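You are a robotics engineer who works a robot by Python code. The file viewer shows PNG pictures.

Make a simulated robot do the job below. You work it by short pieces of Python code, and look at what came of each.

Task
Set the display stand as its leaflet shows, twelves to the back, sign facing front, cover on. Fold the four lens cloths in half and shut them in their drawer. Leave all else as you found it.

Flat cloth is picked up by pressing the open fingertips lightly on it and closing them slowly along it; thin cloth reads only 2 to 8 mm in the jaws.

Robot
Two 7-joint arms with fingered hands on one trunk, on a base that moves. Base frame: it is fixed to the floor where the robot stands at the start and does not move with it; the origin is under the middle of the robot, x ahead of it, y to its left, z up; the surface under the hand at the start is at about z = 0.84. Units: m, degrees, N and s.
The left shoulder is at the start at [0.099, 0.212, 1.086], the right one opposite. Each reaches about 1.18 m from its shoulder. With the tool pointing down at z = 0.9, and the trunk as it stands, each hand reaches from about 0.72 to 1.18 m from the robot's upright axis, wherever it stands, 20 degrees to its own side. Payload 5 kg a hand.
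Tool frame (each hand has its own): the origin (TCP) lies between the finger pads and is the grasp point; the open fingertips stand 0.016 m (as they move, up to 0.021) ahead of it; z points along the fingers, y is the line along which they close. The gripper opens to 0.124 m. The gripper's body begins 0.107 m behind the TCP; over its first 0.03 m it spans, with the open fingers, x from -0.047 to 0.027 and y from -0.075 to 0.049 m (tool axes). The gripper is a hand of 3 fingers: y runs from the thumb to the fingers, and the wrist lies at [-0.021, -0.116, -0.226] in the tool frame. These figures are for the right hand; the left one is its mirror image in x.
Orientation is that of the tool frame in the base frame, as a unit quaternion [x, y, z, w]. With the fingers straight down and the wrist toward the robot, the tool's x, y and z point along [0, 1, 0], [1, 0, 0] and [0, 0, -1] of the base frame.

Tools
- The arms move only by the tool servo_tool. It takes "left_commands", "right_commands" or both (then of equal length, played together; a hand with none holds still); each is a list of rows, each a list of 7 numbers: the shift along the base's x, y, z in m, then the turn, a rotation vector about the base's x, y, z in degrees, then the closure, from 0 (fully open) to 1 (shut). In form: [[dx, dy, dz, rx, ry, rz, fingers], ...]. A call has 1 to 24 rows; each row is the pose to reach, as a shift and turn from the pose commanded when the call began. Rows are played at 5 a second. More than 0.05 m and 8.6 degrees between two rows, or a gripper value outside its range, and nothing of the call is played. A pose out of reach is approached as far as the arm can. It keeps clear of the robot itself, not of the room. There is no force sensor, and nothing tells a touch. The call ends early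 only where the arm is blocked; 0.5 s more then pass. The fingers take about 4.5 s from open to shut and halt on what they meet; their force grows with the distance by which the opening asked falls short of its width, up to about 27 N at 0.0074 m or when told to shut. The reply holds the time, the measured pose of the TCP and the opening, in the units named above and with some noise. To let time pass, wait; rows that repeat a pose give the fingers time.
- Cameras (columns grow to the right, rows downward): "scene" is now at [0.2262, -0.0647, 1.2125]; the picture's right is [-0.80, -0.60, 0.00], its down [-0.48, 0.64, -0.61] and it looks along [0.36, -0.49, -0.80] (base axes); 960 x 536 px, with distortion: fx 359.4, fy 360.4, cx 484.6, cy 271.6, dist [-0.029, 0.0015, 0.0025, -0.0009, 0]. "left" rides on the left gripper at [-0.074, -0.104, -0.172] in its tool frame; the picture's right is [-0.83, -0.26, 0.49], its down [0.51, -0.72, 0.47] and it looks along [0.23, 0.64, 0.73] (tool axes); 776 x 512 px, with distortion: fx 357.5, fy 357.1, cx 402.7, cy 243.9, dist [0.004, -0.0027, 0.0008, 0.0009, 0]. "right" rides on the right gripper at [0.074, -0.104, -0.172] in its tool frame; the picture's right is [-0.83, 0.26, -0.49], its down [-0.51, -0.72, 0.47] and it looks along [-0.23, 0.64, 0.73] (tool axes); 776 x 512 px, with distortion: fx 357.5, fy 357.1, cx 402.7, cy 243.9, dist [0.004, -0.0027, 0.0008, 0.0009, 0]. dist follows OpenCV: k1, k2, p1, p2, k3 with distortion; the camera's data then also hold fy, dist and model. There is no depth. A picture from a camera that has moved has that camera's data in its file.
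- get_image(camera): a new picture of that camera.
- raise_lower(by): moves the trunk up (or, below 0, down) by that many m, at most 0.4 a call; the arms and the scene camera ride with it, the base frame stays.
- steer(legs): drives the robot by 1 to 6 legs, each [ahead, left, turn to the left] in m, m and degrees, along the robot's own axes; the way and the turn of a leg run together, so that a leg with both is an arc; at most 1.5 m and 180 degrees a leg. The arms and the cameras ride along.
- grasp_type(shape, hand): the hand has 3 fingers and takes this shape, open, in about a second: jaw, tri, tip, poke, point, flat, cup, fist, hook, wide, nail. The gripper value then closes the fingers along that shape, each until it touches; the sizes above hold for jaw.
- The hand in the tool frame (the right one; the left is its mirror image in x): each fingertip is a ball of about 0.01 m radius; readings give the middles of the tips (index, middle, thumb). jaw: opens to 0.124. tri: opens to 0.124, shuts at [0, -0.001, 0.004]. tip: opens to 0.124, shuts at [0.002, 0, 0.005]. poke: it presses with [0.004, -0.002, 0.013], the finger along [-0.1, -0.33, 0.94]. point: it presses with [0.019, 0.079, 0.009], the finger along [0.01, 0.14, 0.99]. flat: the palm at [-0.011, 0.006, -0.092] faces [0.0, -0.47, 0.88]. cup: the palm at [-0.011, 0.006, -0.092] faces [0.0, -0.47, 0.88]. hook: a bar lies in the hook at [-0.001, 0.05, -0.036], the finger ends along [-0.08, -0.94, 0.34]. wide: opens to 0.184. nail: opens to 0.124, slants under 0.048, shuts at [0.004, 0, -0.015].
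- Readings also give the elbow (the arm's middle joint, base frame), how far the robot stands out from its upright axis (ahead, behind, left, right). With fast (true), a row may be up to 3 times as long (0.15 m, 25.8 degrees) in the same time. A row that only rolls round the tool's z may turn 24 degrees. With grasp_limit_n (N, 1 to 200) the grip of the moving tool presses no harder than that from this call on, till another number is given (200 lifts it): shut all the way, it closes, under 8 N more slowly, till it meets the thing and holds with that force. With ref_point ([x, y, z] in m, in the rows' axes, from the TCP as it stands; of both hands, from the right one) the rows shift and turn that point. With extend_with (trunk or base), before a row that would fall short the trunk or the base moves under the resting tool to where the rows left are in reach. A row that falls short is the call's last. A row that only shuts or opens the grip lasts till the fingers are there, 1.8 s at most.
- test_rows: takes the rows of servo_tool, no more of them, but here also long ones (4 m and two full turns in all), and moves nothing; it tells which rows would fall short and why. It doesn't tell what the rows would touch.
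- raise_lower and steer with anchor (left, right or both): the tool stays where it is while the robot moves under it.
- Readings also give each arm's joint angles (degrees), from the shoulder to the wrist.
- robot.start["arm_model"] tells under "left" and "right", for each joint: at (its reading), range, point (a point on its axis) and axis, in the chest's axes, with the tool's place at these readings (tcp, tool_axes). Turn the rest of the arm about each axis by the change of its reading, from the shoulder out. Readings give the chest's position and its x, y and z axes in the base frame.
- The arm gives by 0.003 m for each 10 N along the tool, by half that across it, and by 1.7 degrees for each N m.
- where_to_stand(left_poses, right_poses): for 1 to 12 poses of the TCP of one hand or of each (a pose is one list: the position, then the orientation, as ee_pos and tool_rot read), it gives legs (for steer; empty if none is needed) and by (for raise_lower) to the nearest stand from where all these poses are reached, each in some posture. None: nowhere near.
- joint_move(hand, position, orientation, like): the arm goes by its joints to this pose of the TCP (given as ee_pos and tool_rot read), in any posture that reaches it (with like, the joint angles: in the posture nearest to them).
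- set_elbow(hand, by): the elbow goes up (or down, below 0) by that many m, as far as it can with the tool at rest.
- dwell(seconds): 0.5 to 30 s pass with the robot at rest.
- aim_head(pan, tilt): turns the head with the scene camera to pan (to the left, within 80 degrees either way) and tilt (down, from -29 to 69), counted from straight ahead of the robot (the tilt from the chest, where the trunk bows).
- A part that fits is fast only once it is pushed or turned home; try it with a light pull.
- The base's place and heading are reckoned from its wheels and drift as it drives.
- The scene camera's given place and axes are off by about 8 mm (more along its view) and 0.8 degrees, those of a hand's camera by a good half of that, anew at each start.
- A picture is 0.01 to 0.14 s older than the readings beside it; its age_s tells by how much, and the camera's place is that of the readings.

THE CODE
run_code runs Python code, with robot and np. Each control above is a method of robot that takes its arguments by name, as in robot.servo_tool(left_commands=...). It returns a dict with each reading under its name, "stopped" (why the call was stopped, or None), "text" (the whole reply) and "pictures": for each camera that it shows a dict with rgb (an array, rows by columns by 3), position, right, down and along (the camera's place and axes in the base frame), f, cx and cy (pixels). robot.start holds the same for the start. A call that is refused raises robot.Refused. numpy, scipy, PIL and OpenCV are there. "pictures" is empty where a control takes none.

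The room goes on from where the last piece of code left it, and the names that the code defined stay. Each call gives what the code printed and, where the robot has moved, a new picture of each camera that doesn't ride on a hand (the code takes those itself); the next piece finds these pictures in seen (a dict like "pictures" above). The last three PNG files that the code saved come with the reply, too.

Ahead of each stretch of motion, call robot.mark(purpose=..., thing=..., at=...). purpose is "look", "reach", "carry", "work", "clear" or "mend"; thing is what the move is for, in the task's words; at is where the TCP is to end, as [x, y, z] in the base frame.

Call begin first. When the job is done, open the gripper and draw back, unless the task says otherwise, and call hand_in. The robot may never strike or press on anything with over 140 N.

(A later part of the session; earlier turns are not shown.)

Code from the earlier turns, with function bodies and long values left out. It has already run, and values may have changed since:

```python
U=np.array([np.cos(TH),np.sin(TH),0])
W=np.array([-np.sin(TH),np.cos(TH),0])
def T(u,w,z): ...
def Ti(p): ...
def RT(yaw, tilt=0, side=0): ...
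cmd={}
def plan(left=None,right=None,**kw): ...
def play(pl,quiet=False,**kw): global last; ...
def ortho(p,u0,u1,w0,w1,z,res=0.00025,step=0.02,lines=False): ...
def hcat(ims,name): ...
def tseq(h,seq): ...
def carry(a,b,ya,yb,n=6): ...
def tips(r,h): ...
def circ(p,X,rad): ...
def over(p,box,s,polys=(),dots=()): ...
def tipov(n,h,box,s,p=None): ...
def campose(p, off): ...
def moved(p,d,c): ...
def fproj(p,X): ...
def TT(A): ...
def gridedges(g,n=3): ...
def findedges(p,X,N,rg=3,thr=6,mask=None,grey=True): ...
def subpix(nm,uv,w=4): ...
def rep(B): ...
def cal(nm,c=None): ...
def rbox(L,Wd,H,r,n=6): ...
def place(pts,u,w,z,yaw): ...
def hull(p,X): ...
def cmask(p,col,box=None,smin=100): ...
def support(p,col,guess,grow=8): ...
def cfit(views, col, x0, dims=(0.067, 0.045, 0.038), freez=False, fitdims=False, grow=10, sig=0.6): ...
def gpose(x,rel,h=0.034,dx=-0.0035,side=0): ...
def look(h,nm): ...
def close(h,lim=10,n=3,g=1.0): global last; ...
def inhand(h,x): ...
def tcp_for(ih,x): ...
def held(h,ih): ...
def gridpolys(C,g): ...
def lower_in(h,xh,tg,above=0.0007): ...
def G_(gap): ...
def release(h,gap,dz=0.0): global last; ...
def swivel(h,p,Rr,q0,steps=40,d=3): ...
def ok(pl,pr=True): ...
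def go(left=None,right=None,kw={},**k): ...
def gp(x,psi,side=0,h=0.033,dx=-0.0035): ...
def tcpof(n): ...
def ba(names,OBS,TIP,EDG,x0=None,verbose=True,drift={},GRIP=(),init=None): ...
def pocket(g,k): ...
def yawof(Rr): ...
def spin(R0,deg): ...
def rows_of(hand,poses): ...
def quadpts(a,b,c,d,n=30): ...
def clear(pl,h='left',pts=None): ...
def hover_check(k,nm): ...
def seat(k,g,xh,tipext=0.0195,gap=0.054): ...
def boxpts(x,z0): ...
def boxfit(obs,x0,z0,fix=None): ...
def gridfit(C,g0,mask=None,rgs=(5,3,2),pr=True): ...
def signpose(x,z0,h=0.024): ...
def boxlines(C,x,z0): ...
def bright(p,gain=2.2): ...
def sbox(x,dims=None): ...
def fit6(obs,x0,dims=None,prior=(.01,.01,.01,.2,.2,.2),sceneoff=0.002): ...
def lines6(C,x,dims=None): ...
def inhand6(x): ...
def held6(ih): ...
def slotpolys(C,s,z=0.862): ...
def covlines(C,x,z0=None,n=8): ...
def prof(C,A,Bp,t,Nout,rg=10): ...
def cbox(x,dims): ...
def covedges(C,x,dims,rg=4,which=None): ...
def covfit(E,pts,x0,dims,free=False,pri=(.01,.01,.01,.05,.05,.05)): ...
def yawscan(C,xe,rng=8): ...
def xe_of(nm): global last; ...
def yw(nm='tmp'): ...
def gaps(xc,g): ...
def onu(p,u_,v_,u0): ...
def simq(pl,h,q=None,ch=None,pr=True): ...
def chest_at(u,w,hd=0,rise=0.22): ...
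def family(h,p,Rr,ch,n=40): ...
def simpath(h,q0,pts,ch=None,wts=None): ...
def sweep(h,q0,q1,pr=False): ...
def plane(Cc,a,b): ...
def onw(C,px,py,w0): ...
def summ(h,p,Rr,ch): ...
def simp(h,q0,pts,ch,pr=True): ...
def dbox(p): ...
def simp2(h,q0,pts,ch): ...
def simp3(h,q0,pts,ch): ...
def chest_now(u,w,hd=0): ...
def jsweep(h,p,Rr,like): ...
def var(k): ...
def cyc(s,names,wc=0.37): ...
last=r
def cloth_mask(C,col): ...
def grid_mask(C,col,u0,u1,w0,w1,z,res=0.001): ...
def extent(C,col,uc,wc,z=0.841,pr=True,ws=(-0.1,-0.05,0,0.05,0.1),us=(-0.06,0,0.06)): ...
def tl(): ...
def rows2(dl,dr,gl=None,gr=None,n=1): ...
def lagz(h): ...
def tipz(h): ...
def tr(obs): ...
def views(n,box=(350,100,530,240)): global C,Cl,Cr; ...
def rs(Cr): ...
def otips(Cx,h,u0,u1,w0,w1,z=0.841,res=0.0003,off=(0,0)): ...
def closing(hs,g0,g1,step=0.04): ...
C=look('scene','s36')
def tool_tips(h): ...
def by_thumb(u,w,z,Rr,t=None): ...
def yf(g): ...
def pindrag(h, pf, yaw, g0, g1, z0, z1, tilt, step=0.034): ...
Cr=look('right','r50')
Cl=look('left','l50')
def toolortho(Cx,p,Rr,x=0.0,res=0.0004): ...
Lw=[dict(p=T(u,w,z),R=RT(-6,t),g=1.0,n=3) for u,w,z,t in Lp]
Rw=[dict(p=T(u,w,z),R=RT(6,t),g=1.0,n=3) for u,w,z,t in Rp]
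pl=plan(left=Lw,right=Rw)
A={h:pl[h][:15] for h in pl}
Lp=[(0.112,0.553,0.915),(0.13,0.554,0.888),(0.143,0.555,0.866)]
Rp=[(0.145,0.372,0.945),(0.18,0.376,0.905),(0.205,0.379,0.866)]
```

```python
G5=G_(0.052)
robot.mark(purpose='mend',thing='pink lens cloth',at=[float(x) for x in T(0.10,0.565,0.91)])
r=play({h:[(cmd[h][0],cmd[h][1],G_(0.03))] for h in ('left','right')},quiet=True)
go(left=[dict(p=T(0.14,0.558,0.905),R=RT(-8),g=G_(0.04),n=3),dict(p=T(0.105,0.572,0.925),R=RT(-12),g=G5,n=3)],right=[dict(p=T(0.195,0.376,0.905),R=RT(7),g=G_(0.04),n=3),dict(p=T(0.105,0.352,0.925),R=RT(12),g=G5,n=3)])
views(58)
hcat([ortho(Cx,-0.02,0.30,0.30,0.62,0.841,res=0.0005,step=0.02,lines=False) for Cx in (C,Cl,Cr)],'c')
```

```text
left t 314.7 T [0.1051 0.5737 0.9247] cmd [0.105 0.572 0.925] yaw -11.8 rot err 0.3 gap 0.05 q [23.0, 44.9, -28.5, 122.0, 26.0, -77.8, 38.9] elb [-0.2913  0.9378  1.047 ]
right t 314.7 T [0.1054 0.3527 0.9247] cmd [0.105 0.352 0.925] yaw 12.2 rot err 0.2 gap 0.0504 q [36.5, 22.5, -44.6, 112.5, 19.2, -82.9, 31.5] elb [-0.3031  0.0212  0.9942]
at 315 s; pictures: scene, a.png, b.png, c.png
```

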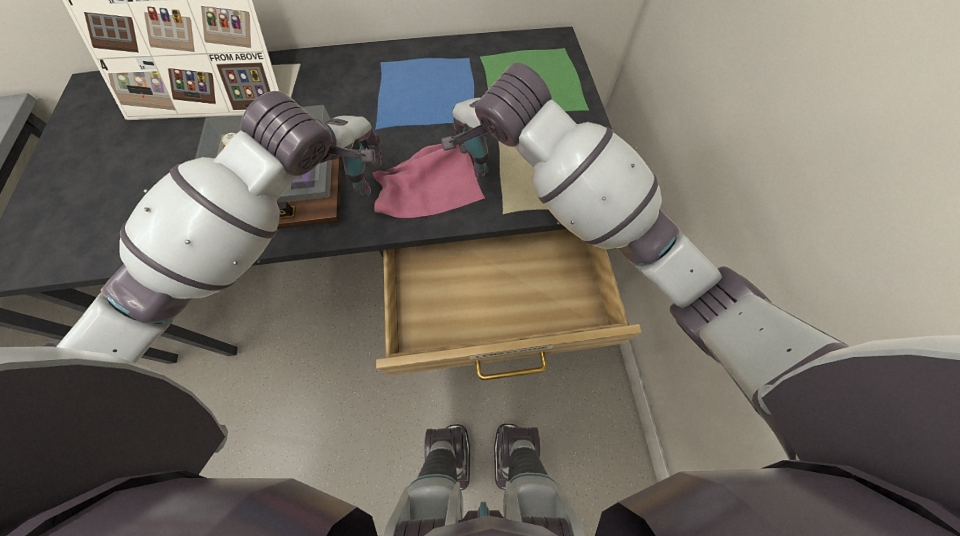

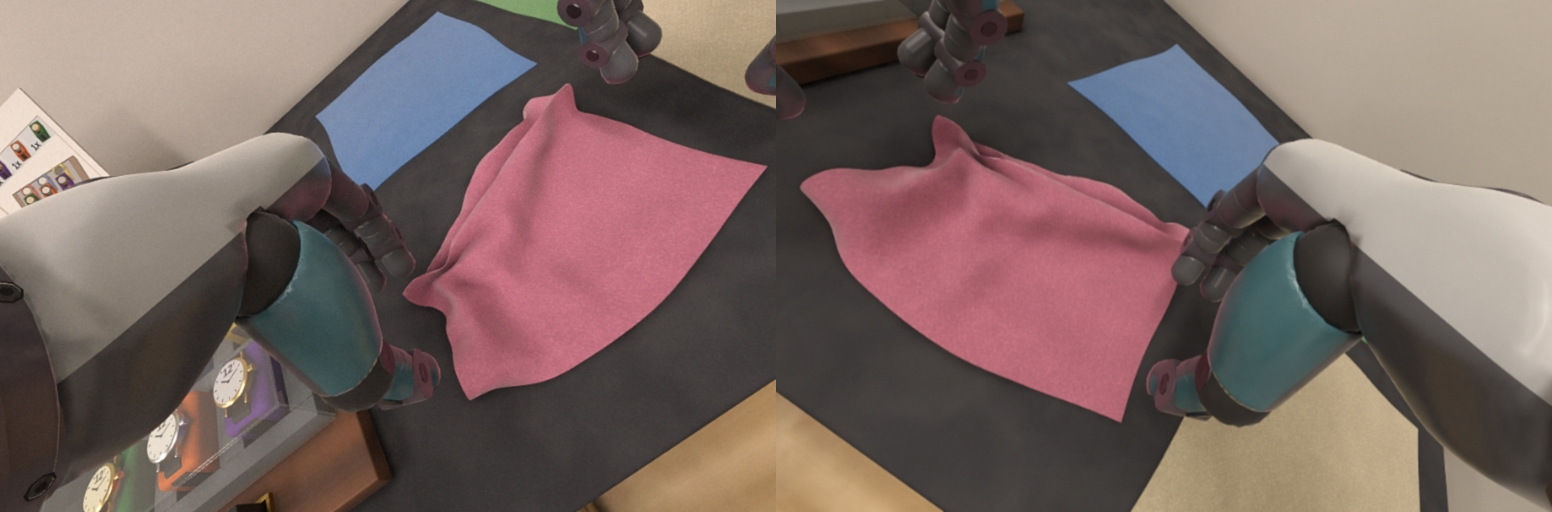

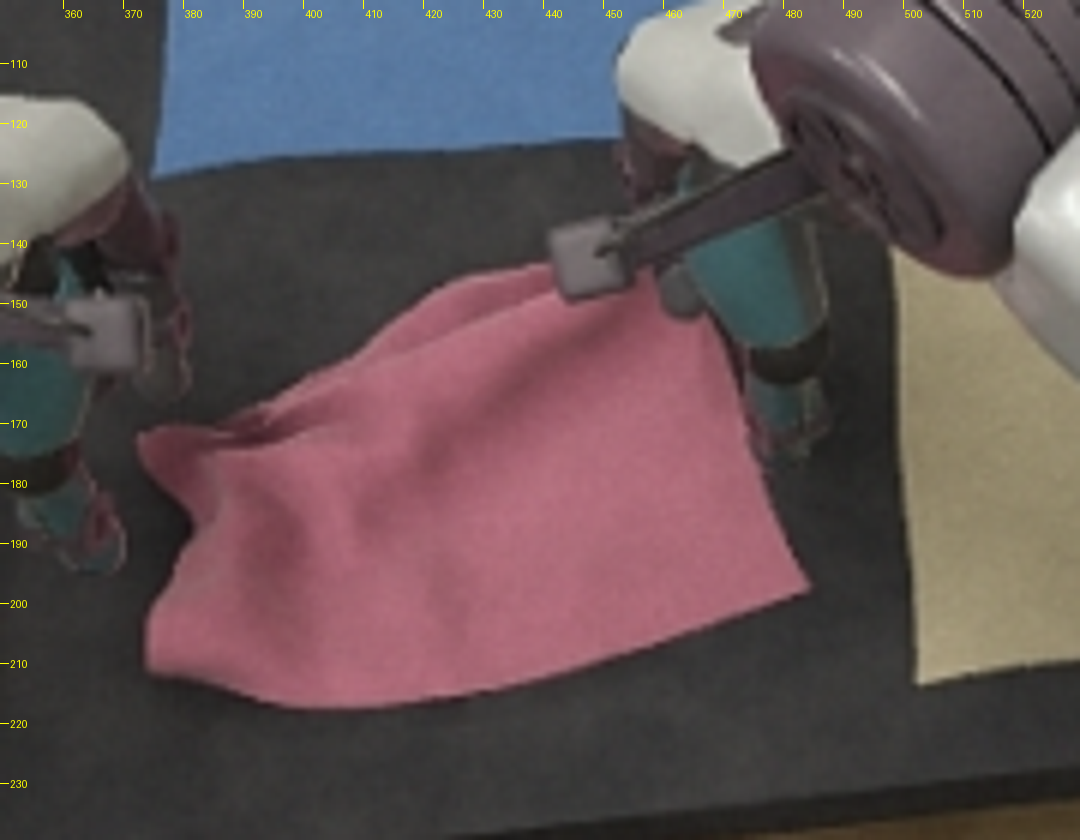

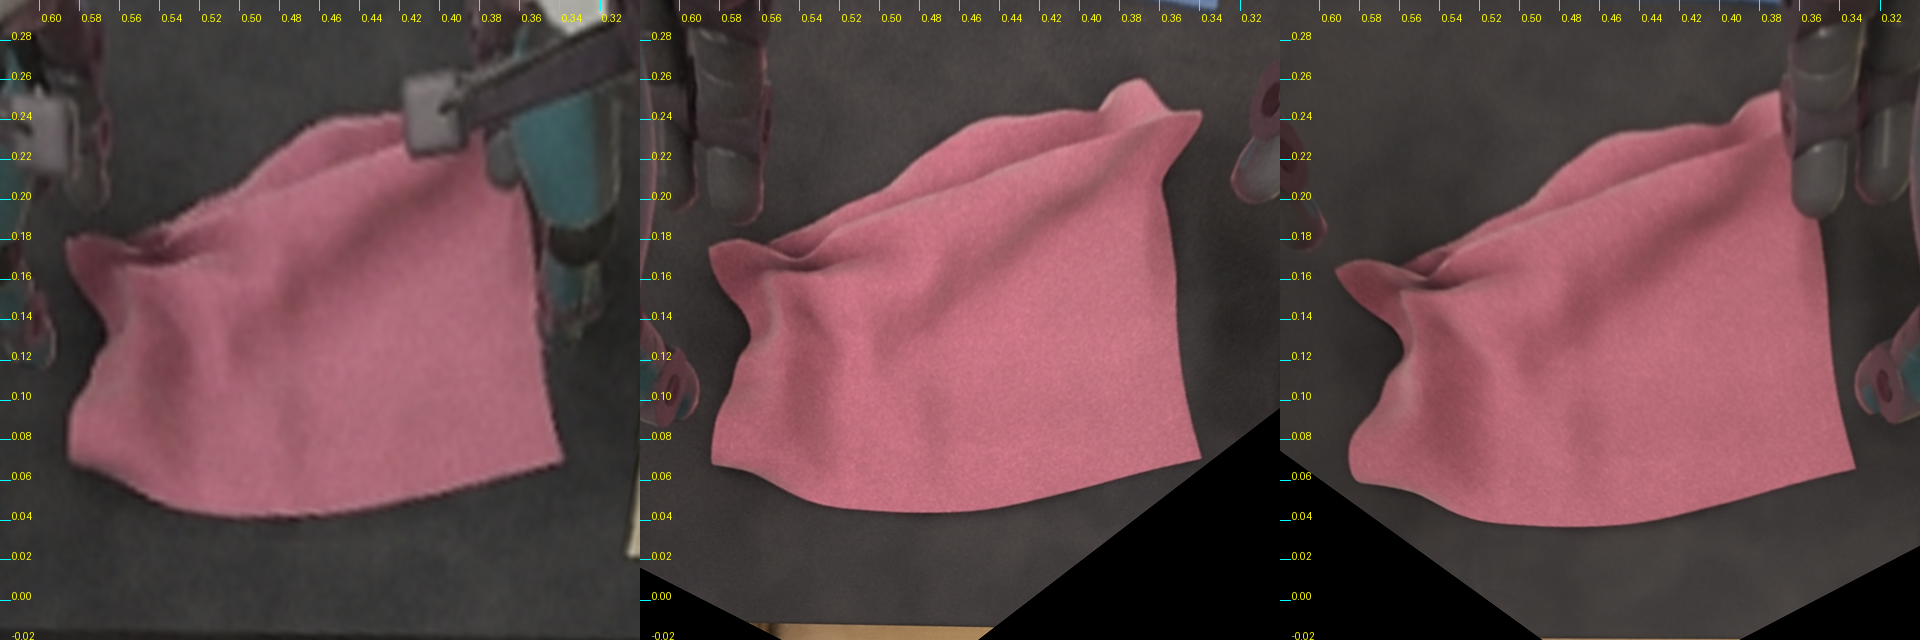

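```python
G46=G_(0.047); YR,YL=13.0,-14.0
def dirv(y): return np.array([np.cos(np.radians(y)),np.sin(np.radians(y))])
t46=np.array([0,-0.0345,0.004])
thR=np.array([0.0692,0.3606]); cR=thR+dirv(YR)*0.0345; pfR=cR+dirv(YR)*yf(G46)
thL=np.array([0.061,0.549]); RLd=RT(YL,20)
robot.mark(purpose='mend',thing='pink lens cloth',at=[float(x) for x in T(*cR,0.852)])
go(left=[dict(p=by_thumb(*thL,0.875,RLd,t46),R=RLd,g=G46,n=4),dict(p=by_thumb(*thL,0.855,RLd,t46),R=RLd,g=G46,n=2),dict(p=by_thumb(*thL,0.8495,RLd,t46),R=RLd,g=G46,n=2)],
   right=[dict(p=T(*cR,0.878),R=RT(YR,0.8),g=G46,n=4),dict(p=T(*cR,0.858),R=RT(YR,0.8),g=G46,n=2),dict(p=T(*cR,0.8522),R=RT(YR,0.8),g=G46,n=2)])
tl(); Cl=look('left','l59'); Cr=look('right','r59'); C=look('scene','s59')
hcat([otips(Cl,'left',0.0,0.17,0.46,0.61),otips(Cr,'right',0.02,0.19,0.30,0.45),otips(C,'left',0.0,0.17,0.46,0.61)],'c')
```

```text
left t 317.2 T [0.0906 0.5419 0.8663] cmd [0.0911 0.5415 0.8651] yaw -14.0 rot err 0.3 gap 0.0464 q [7.6, 41.4, -28.3, 122.6, -1.5, -53.4, 46.0] elb [-0.3861  0.9292  1.0059]
right t 317.2 T [0.1021 0.3694 0.8543] cmd [0.1028 0.3684 0.8522] yaw 12.9 rot err 0.3 gap 0.0479 q [33.2, 21.8, -47.8, 107.6, 14.8, -75.1, 31.9] elb [-0.3249  0.0314  0.977 ]
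left lag mm [-0.5  0.4  1.2] z 0.8663 gap 0.0464 rot [0.3 0.2 0.1] tips [[0.12, 0.5254, 0.8724], [0.1264, 0.5487, 0.8735], [0.0616, 0.5481, 0.8519]]
right lag mm [-0.7  1.   2.1] z 0.8543 gap 0.0479 rot [-0.3  0.2 -0.1] tips [[0.1326, 0.3846, 0.8495], [0.138, 0.3606, 0.8498], [0.0689, 0.3616, 0.8504]]
at 317 s; pictures: scene, c.png
```

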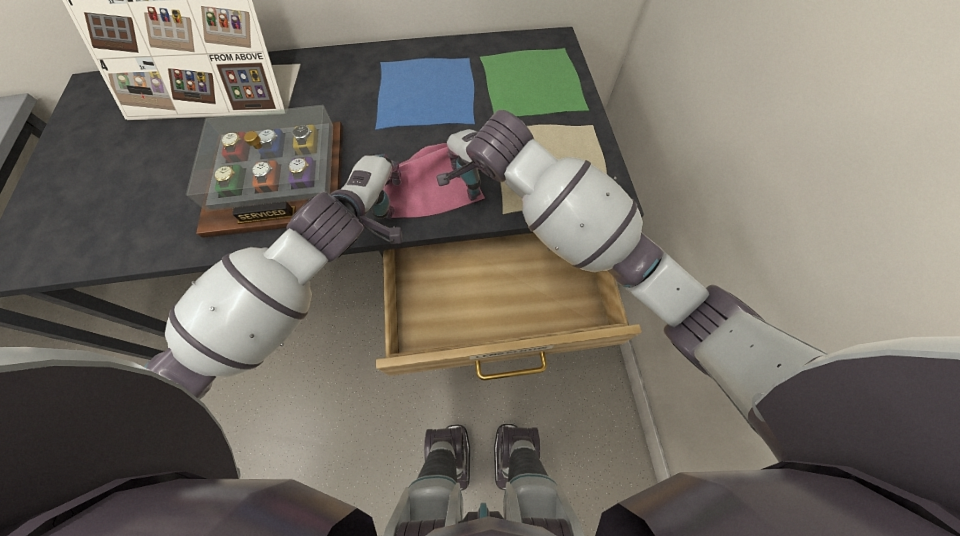

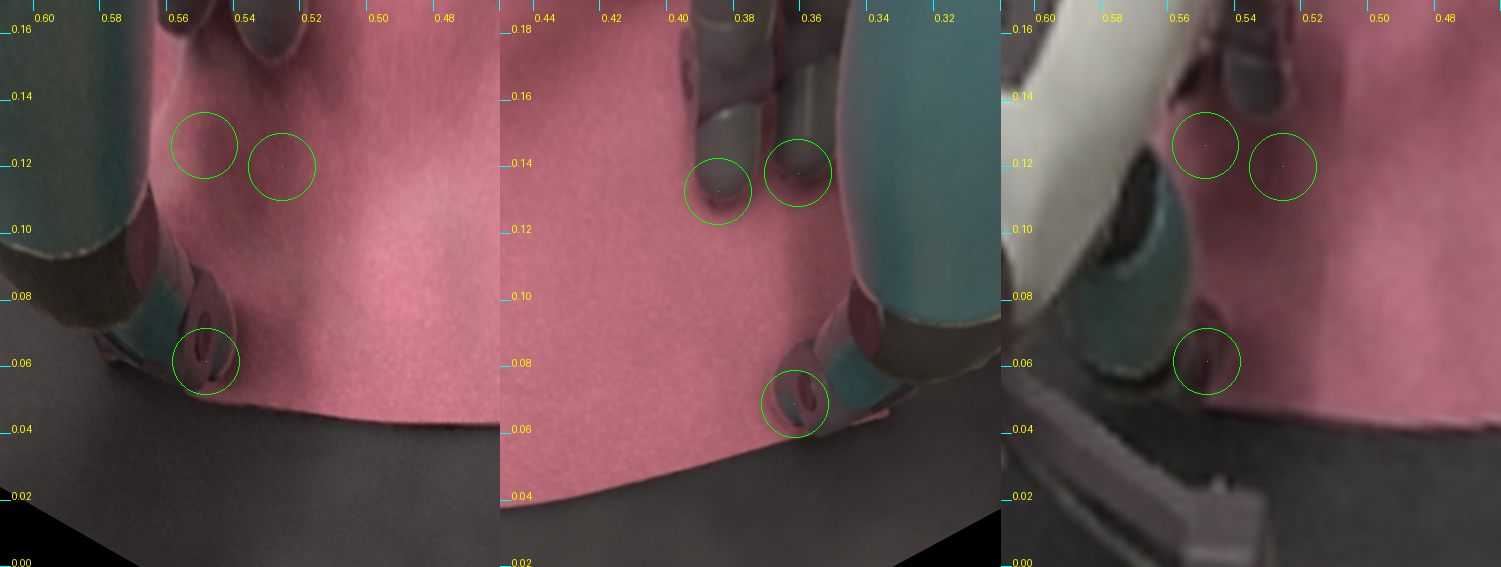

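```python
thL2=np.array([0.016,0.543]); YL=-4.0
go(left=[dict(p=by_thumb(0.056,0.548,0.8490,RLd,t46),R=RLd,g=G46,n=1),dict(p=by_thumb(*thL2,0.8490,RT(YL,18),t46),R=RT(YL,18),g=G46,v=0.007)]); tl()
views(60)
```

```text
left t 319.5 T [0.0484 0.5413 0.8655] cmd [0.0475 0.5408 0.8635] yaw -4.2 rot err 0.4 gap 0.0464 q [2.2, 35.7, -26.5, 127.6, -10.9, -63.9, 50.4] elb [-0.4279  0.8975  0.977 ]
left lag mm [0.9 0.5 2. ] z 0.8655 gap 0.0464 rot [-0.2 -0.1 -0.3] tips [[0.0803, 0.5299, 0.8707], [0.0828, 0.554, 0.8717], [0.0178, 0.5438, 0.8513]]
right lag mm [-0.5  0.9  1.9] z 0.8541 gap 0.0482 rot [-0.3  0.2 -0. ] tips [[0.1328, 0.3846, 0.8493], [0.1383, 0.3606, 0.8496], [0.0687, 0.3607, 0.8501]]
at 319 s; pictures: scene, a.png, b.png
```

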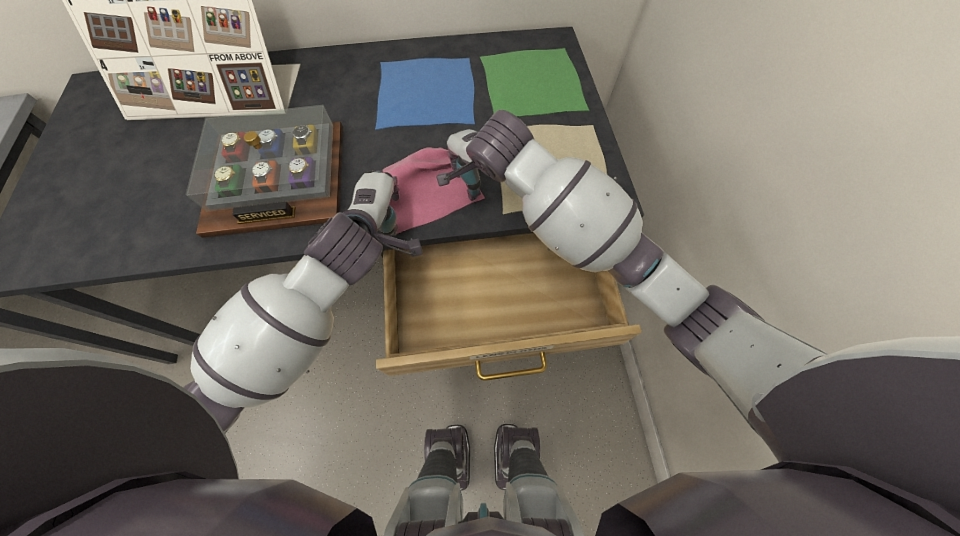

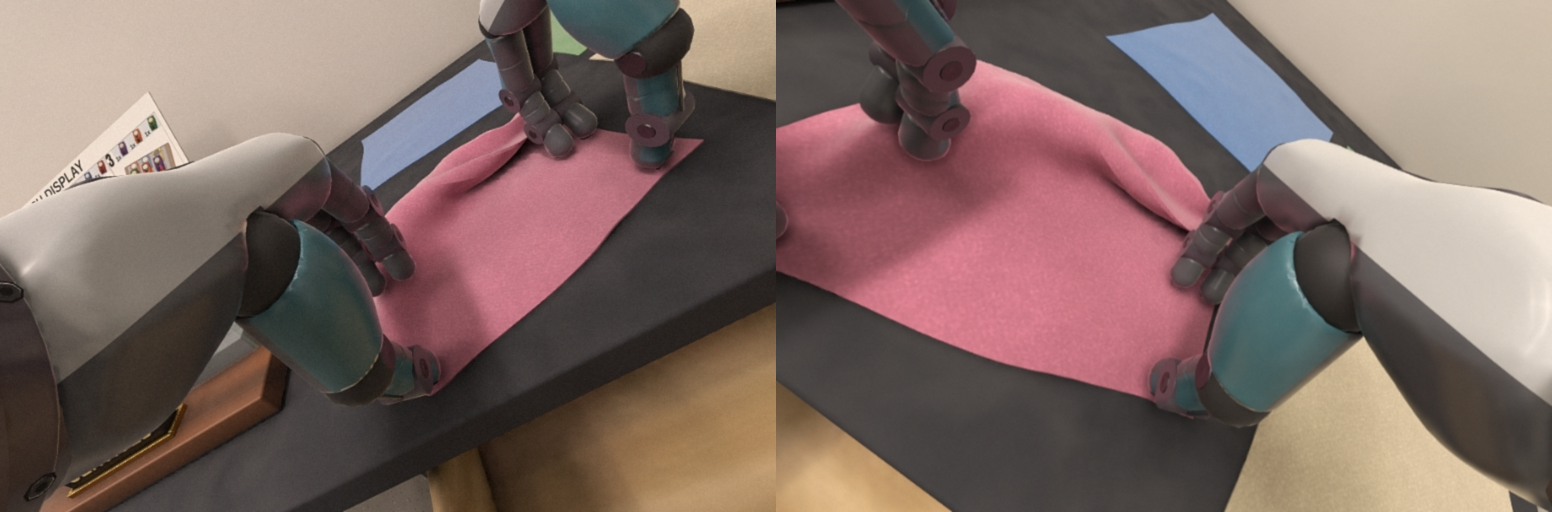

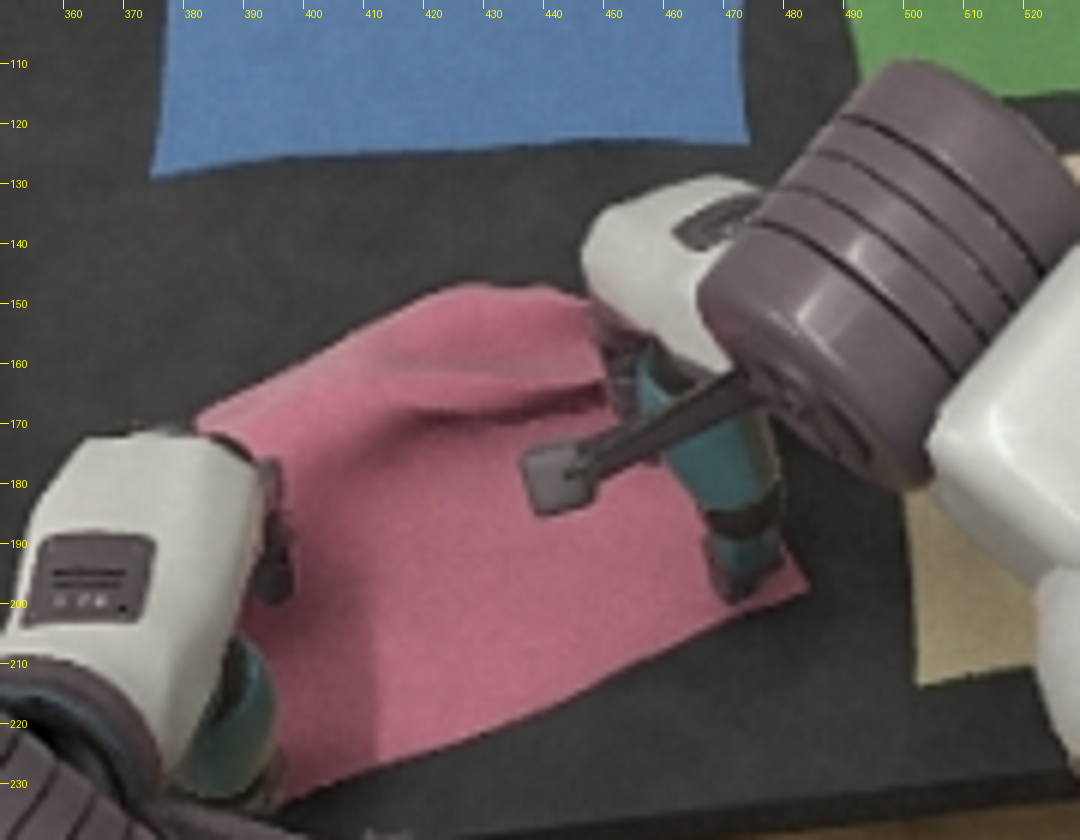

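```python
YL=-2.0; cL=thL2+dirv(YL)*0.0345; pfL=cL+dirv(YL)*yf(G46)
go(left=[dict(p=by_thumb(*thL2,0.8492,RT(YL,9),t46),R=RT(YL,9),g=G46,n=2),dict(p=T(*cL,0.8528),R=RT(YL,0.8),g=G46,n=2)],smooth=0); tl()
pl={'left':pindrag('left',pfL,YL,G46,0.80,0.8528,0.8518,0.8),'right':pindrag('right',pfR,YR,G46,0.80,0.8522,0.8510,0.8)}
r=play(pl,quiet=True,grasp_limit_n=16); tl()
Cl=look('left','l61'); Cr=look('right','r61')
hcat([over(Cl,(330,230,520,420),4),over(Cr,(290,230,480,420),4)],'a'); hcat([over(Cl,(520,20,776,230),3),over(Cr,(0,60,256,290),3)],'b')
```

```text
left t 320.8 T [0.0511 0.5422 0.8548] cmd [0.0505 0.5418 0.8528] yaw -1.8 rot err 0.4 gap 0.0475 q [11.6, 34.1, -26.6, 123.8, 7.1, -81.1, 44.7] elb [-0.3649  0.8769  0.9738]
left lag mm [0.6 0.4 2. ] z 0.8548 gap 0.0475 rot [0.2 0.3 0.2] tips [[0.0834, 0.5322, 0.8499], [0.0852, 0.5563, 0.8507], [0.0167, 0.5439, 0.8521]]
right lag mm [-0.4  0.7  1.8] z 0.854 gap 0.0482 rot [-0.3  0.3 -0. ] tips [[0.1329, 0.3844, 0.8491], [0.1383, 0.3604, 0.8494], [0.0688, 0.3606, 0.8501]]
left lag mm [1.2 1.  2.8] z 0.8546 gap 0.0252 rot [ 0.  -0.1  0.2] tips [[0.0837, 0.5327, 0.8504], [0.0853, 0.5565, 0.8504], [0.0414, 0.5422, 0.8508]]
right lag mm [0.1 1.  1.7] z 0.8527 gap 0.0155 rot [-0.4 -0.1 -0.2] tips [[0.1254, 0.3828, 0.8486], [0.132, 0.3601, 0.8489], [0.0998, 0.3688, 0.8497]]
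at 323 s; pictures: scene, a.png, b.png
```

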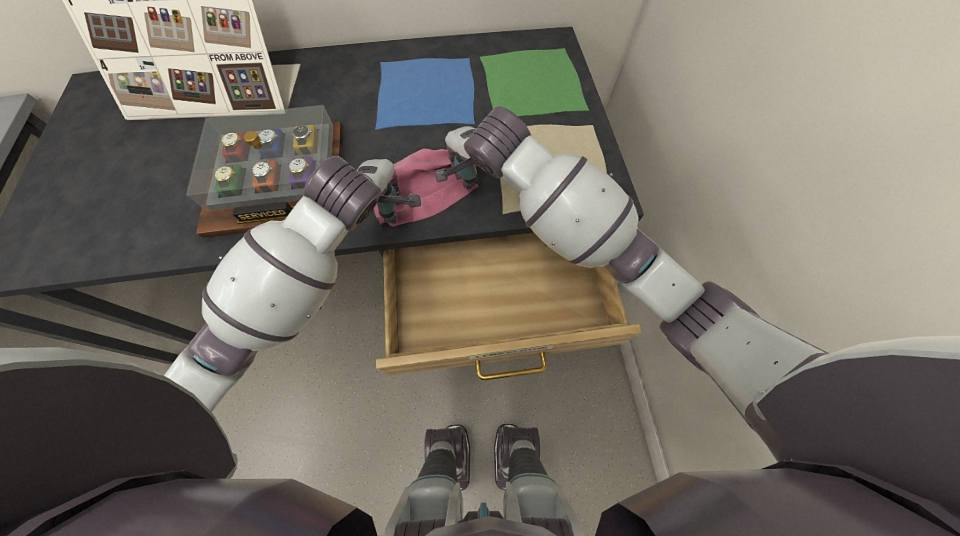

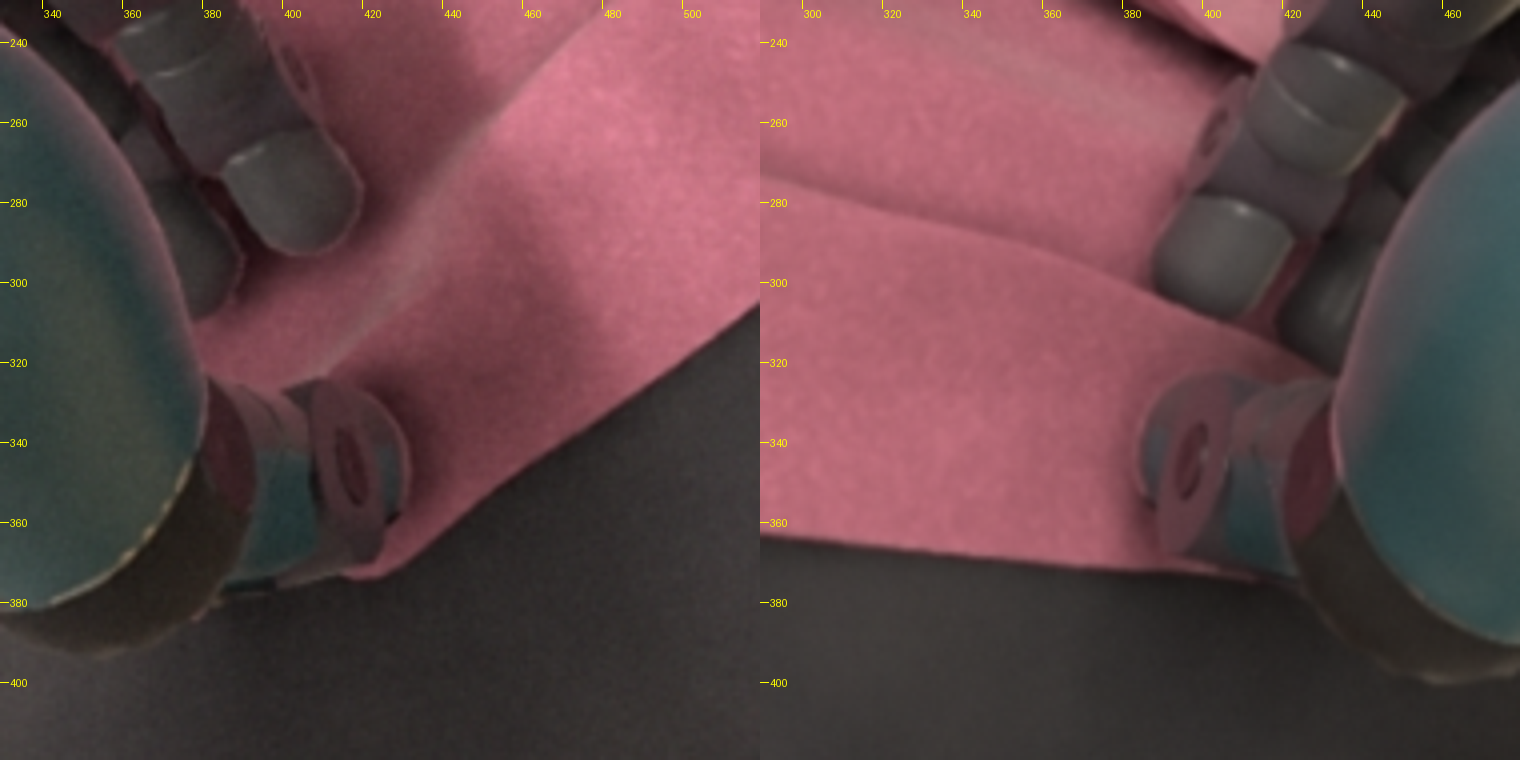

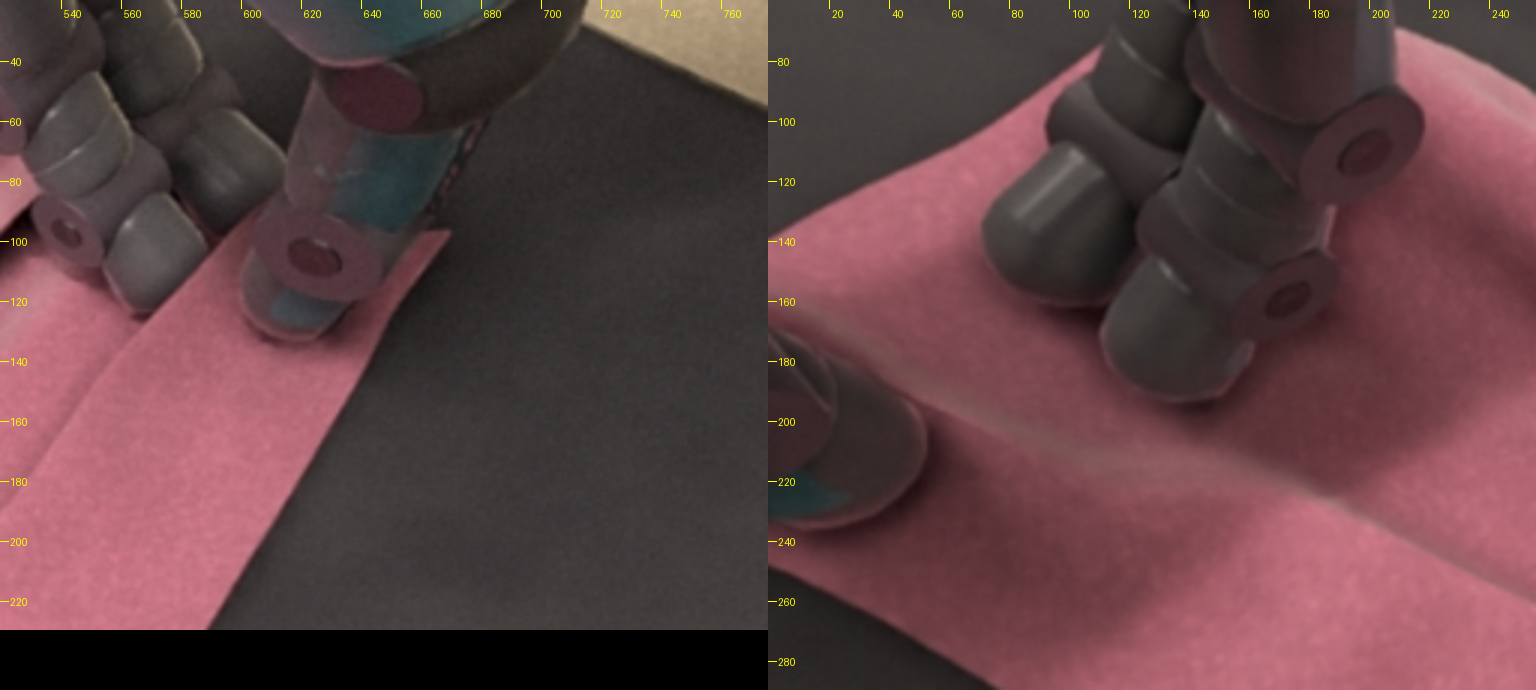

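```python
gs=[0.83,0.86,0.89,0.92,0.96,1.0,1.0]
def fin(h,yaw,adv,z0,z1):
    c0=Ti(cmd[h][0])[:2]
    return [(T(*(c0+dirv(yaw)*adv*min(1,(i+1)/5)),z0+(z1-z0)*min(1,(i+1)/3)),cmd[h][1],g) for i,g in enumerate(gs)]
r=play({'left':fin('left',YL,0.012,0.8518,0.8510),'right':fin('right',YR,0.006,0.8510,0.8500)},quiet=True); tl()
Cl=look('left','l62'); Cr=look('right','r62')
hcat([over(Cl,(330,230,520,420),4),over(Cr,(290,230,480,420),4)],'a'); hcat([over(Cl,(520,20,776,230),3),over(Cr,(0,60,256,290),3)],'b')
```

```text
left lag mm [-1.8  0.7  1.6] z 0.8526 gap 0.0083 rot [-0.  -0.   0.1] tips [[0.0825, 0.5331, 0.8493], [0.0798, 0.5562, 0.8502], [0.0646, 0.541, 0.8517]]
right lag mm [-1.4  1.6  2.5] z 0.8525 gap 0.0058 rot [-0.2  0.1 -0.2] tips [[0.1248, 0.3835, 0.848], [0.129, 0.3592, 0.85], [0.108, 0.3719, 0.8504]]
at 325 s; pictures: scene, a.png, b.png
```

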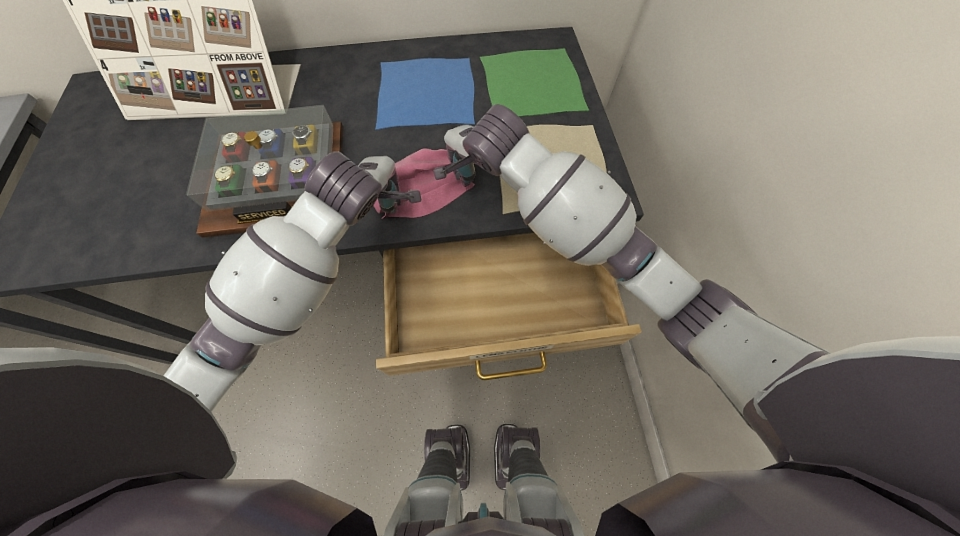

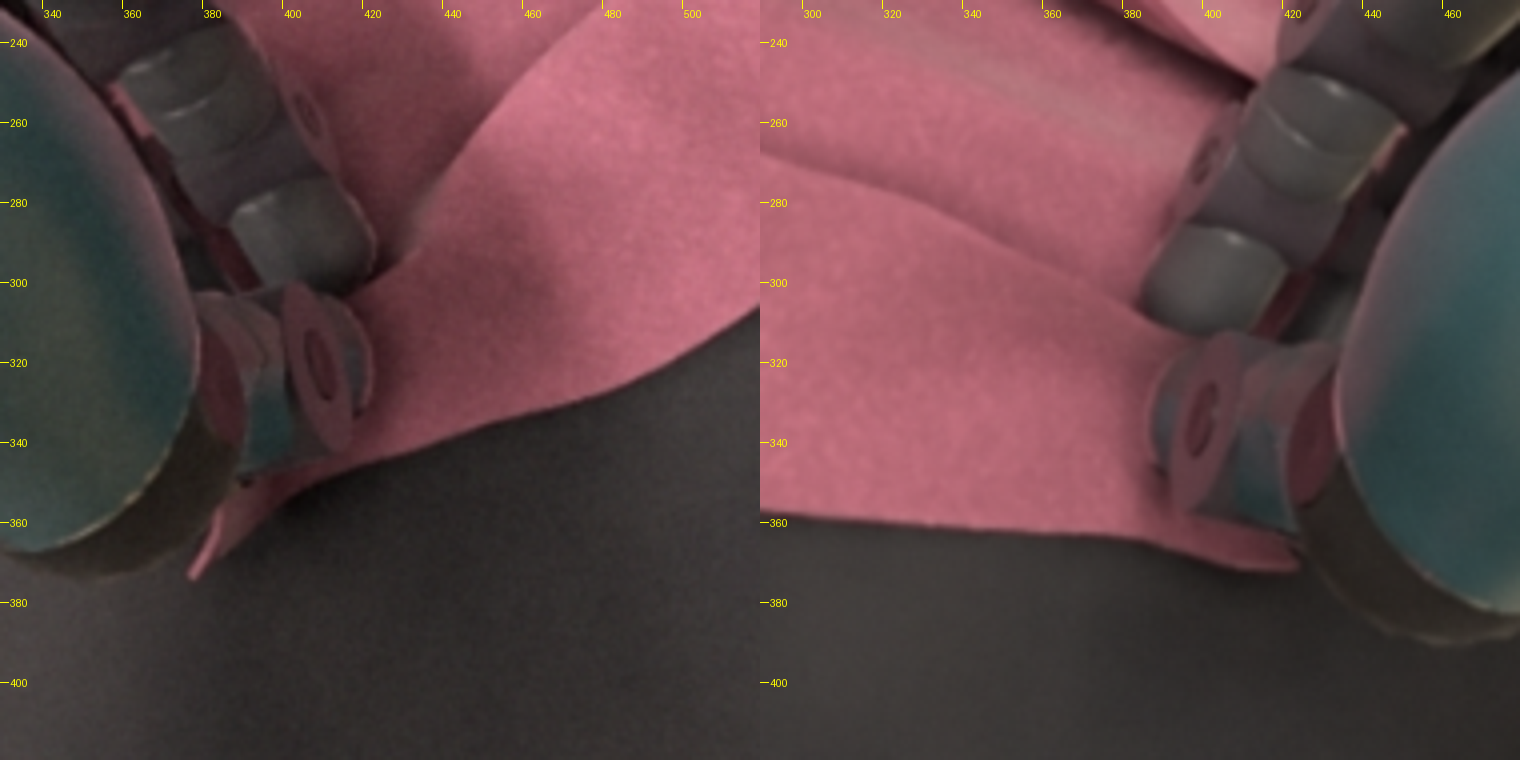

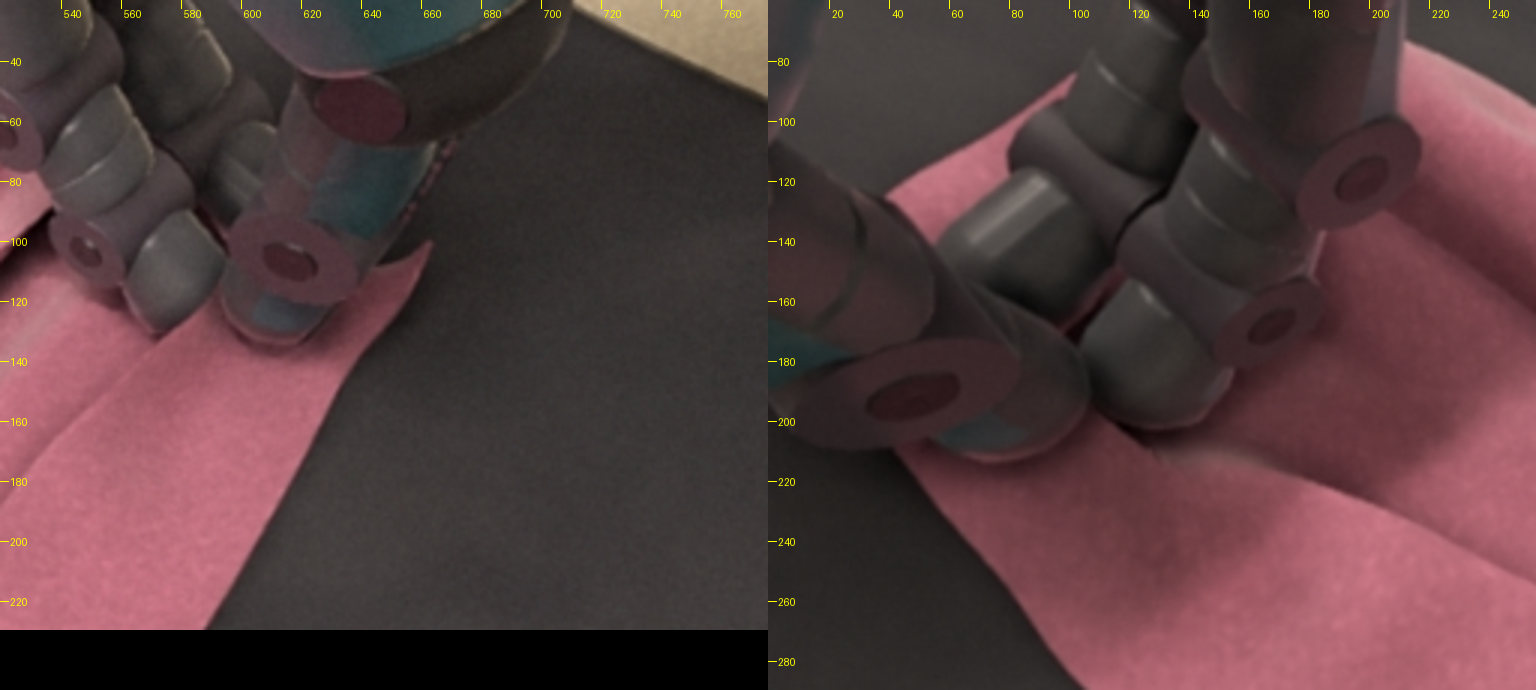

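```python
r=play(rows2([0,0,0.025],[0,0,0.025],n=4),quiet=True); tl()
views(63)
```

```text
left lag mm [ 0.5  1.4 -0.7] z 0.8753 gap 0.0068 rot [ 0.1 -0.   0.2] tips [[0.0842, 0.5329, 0.8714], [0.0824, 0.5583, 0.8727], [0.0669, 0.5417, 0.8744]]
right lag mm [ 0.   1.1 -0.8] z 0.8742 gap 0.0043 rot [-0.3 -0.  -0.2] tips [[0.1262, 0.383, 0.8697], [0.1289, 0.3592, 0.8713], [0.1114, 0.3708, 0.8714]]
at 326 s; pictures: scene, a.png, b.png
```

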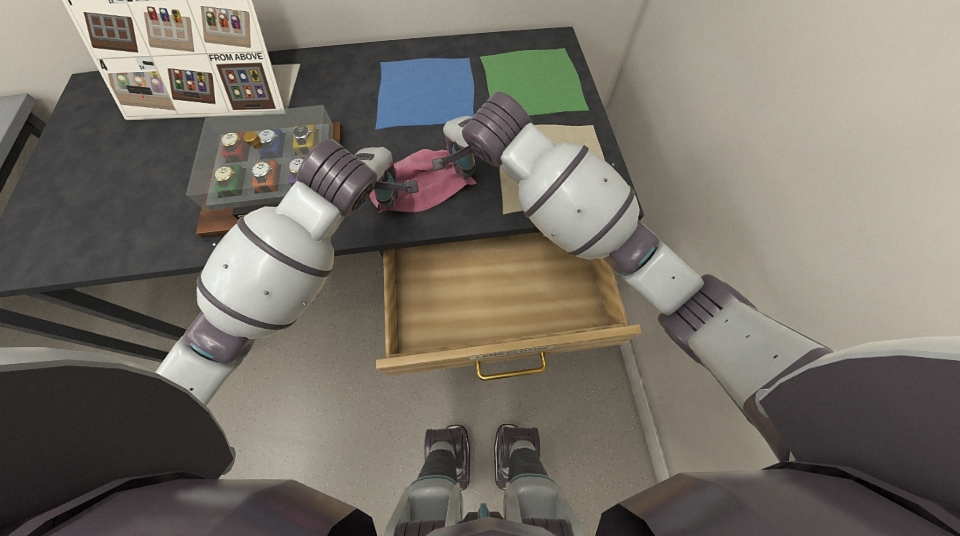

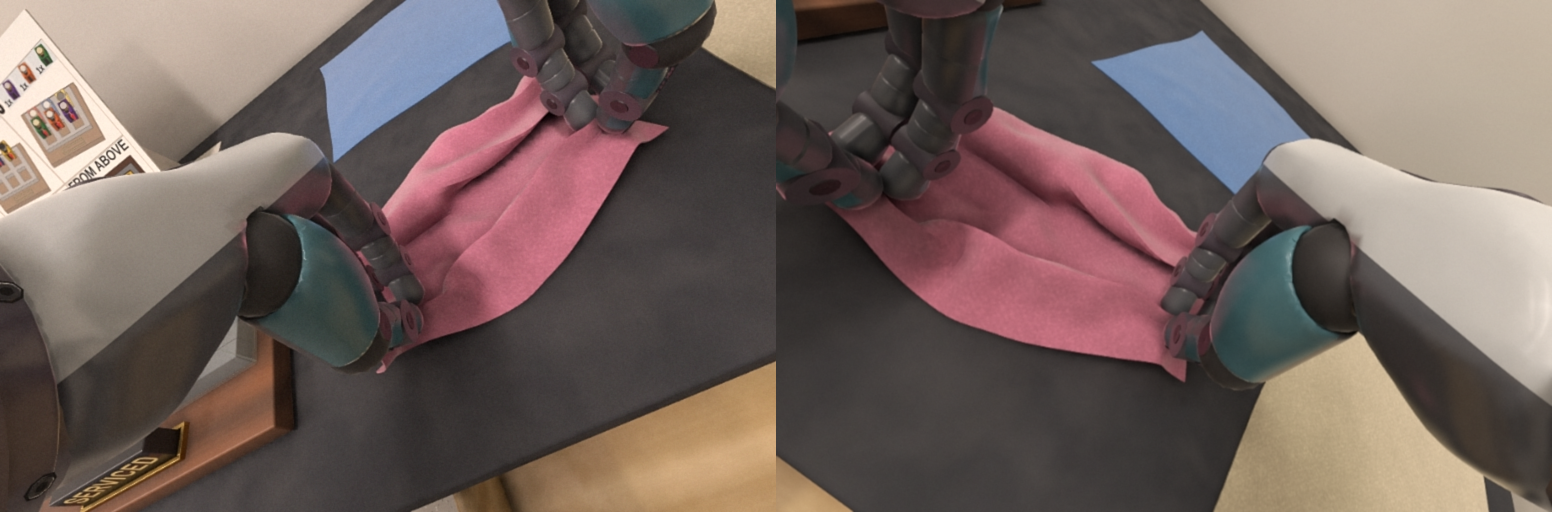

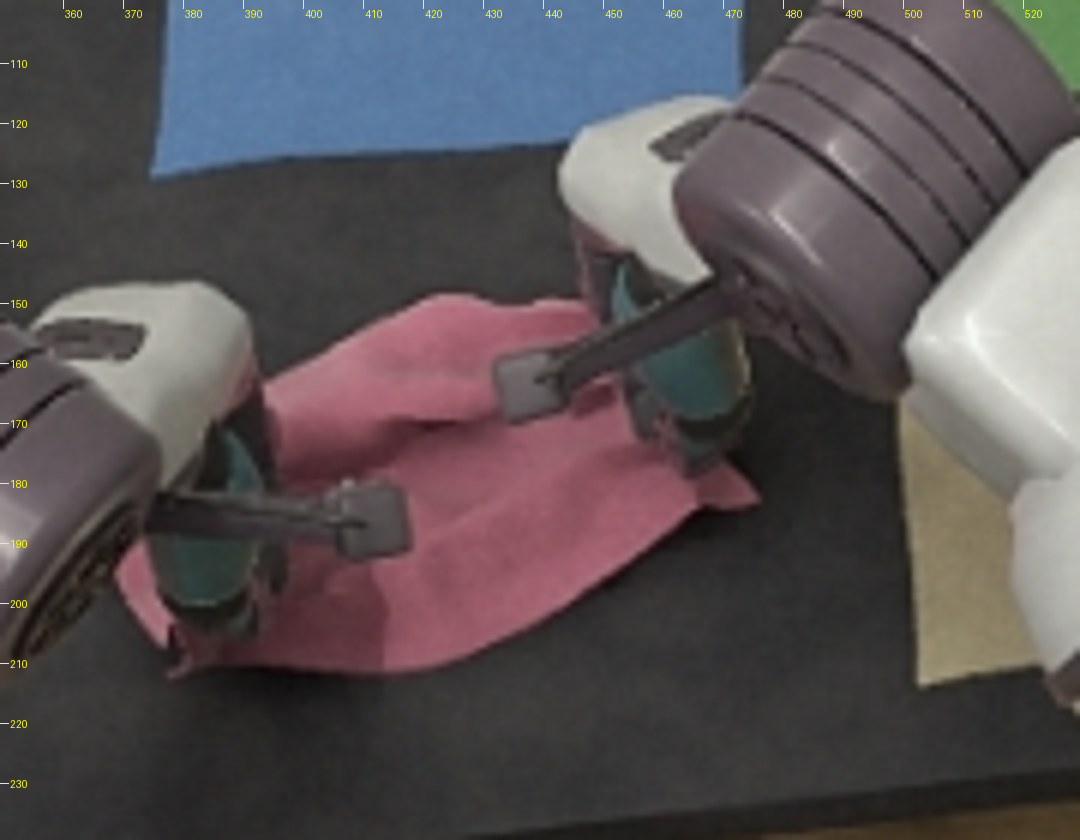

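```python
robot.mark(purpose='work',thing='pink lens cloth',at=[float(x) for x in T(0.10,0.545,1.10)])
Lw=[dict(p=T(0.085,0.542,0.93),R=RT(-4),g=1.0,n=4),dict(p=T(0.10,0.544,1.02),R=RT(-7),g=1.0,n=4),dict(p=T(0.10,0.545,1.10),R=RT(-8,3),g=1.0,n=4)]
Rw=[dict(p=T(0.115,0.368,0.93),R=RT(11),g=1.0,n=4),dict(p=T(0.10,0.364,1.02),R=RT(9),g=1.0,n=4),dict(p=T(0.095,0.361,1.10),R=RT(8,3),g=1.0,n=4)]
pl=plan(left=Lw,right=Rw); print(ok(pl))
A={h:pl[h][:5] for h in pl}; B={h:pl[h][5:] for h in pl}
r=play(A,quiet=True); print(last['left_finger_gap'],last['right_finger_gap'])
if min(last['left_finger_gap'],last['right_finger_gap'])>0.0005: r=play(B)
views(64,(330,60,530,240))
```

```text
True
0.0068 0.0043
left t 330.9 T [0.1002 0.5456 1.1   ] cmd [0.1   0.545 1.1  ] yaw -7.7 rot err 0.3 gap 0.0068 q [34.4, 35.2, -20.0, 131.7, 27.3, -103.1, 37.6] elb [-0.2158  0.8666  1.037 ]
right t 330.9 T [0.0947 0.3621 1.0994] cmd [0.095 0.361 1.1  ] yaw 8.0 rot err 0.1 gap 0.0043 q [46.9, 17.9, -40.0, 122.4, 22.1, -102.9, 36.2] elb [-0.2257  0.0457  1.037 ]
at 331 s; pictures: scene, a.png, b.png
```

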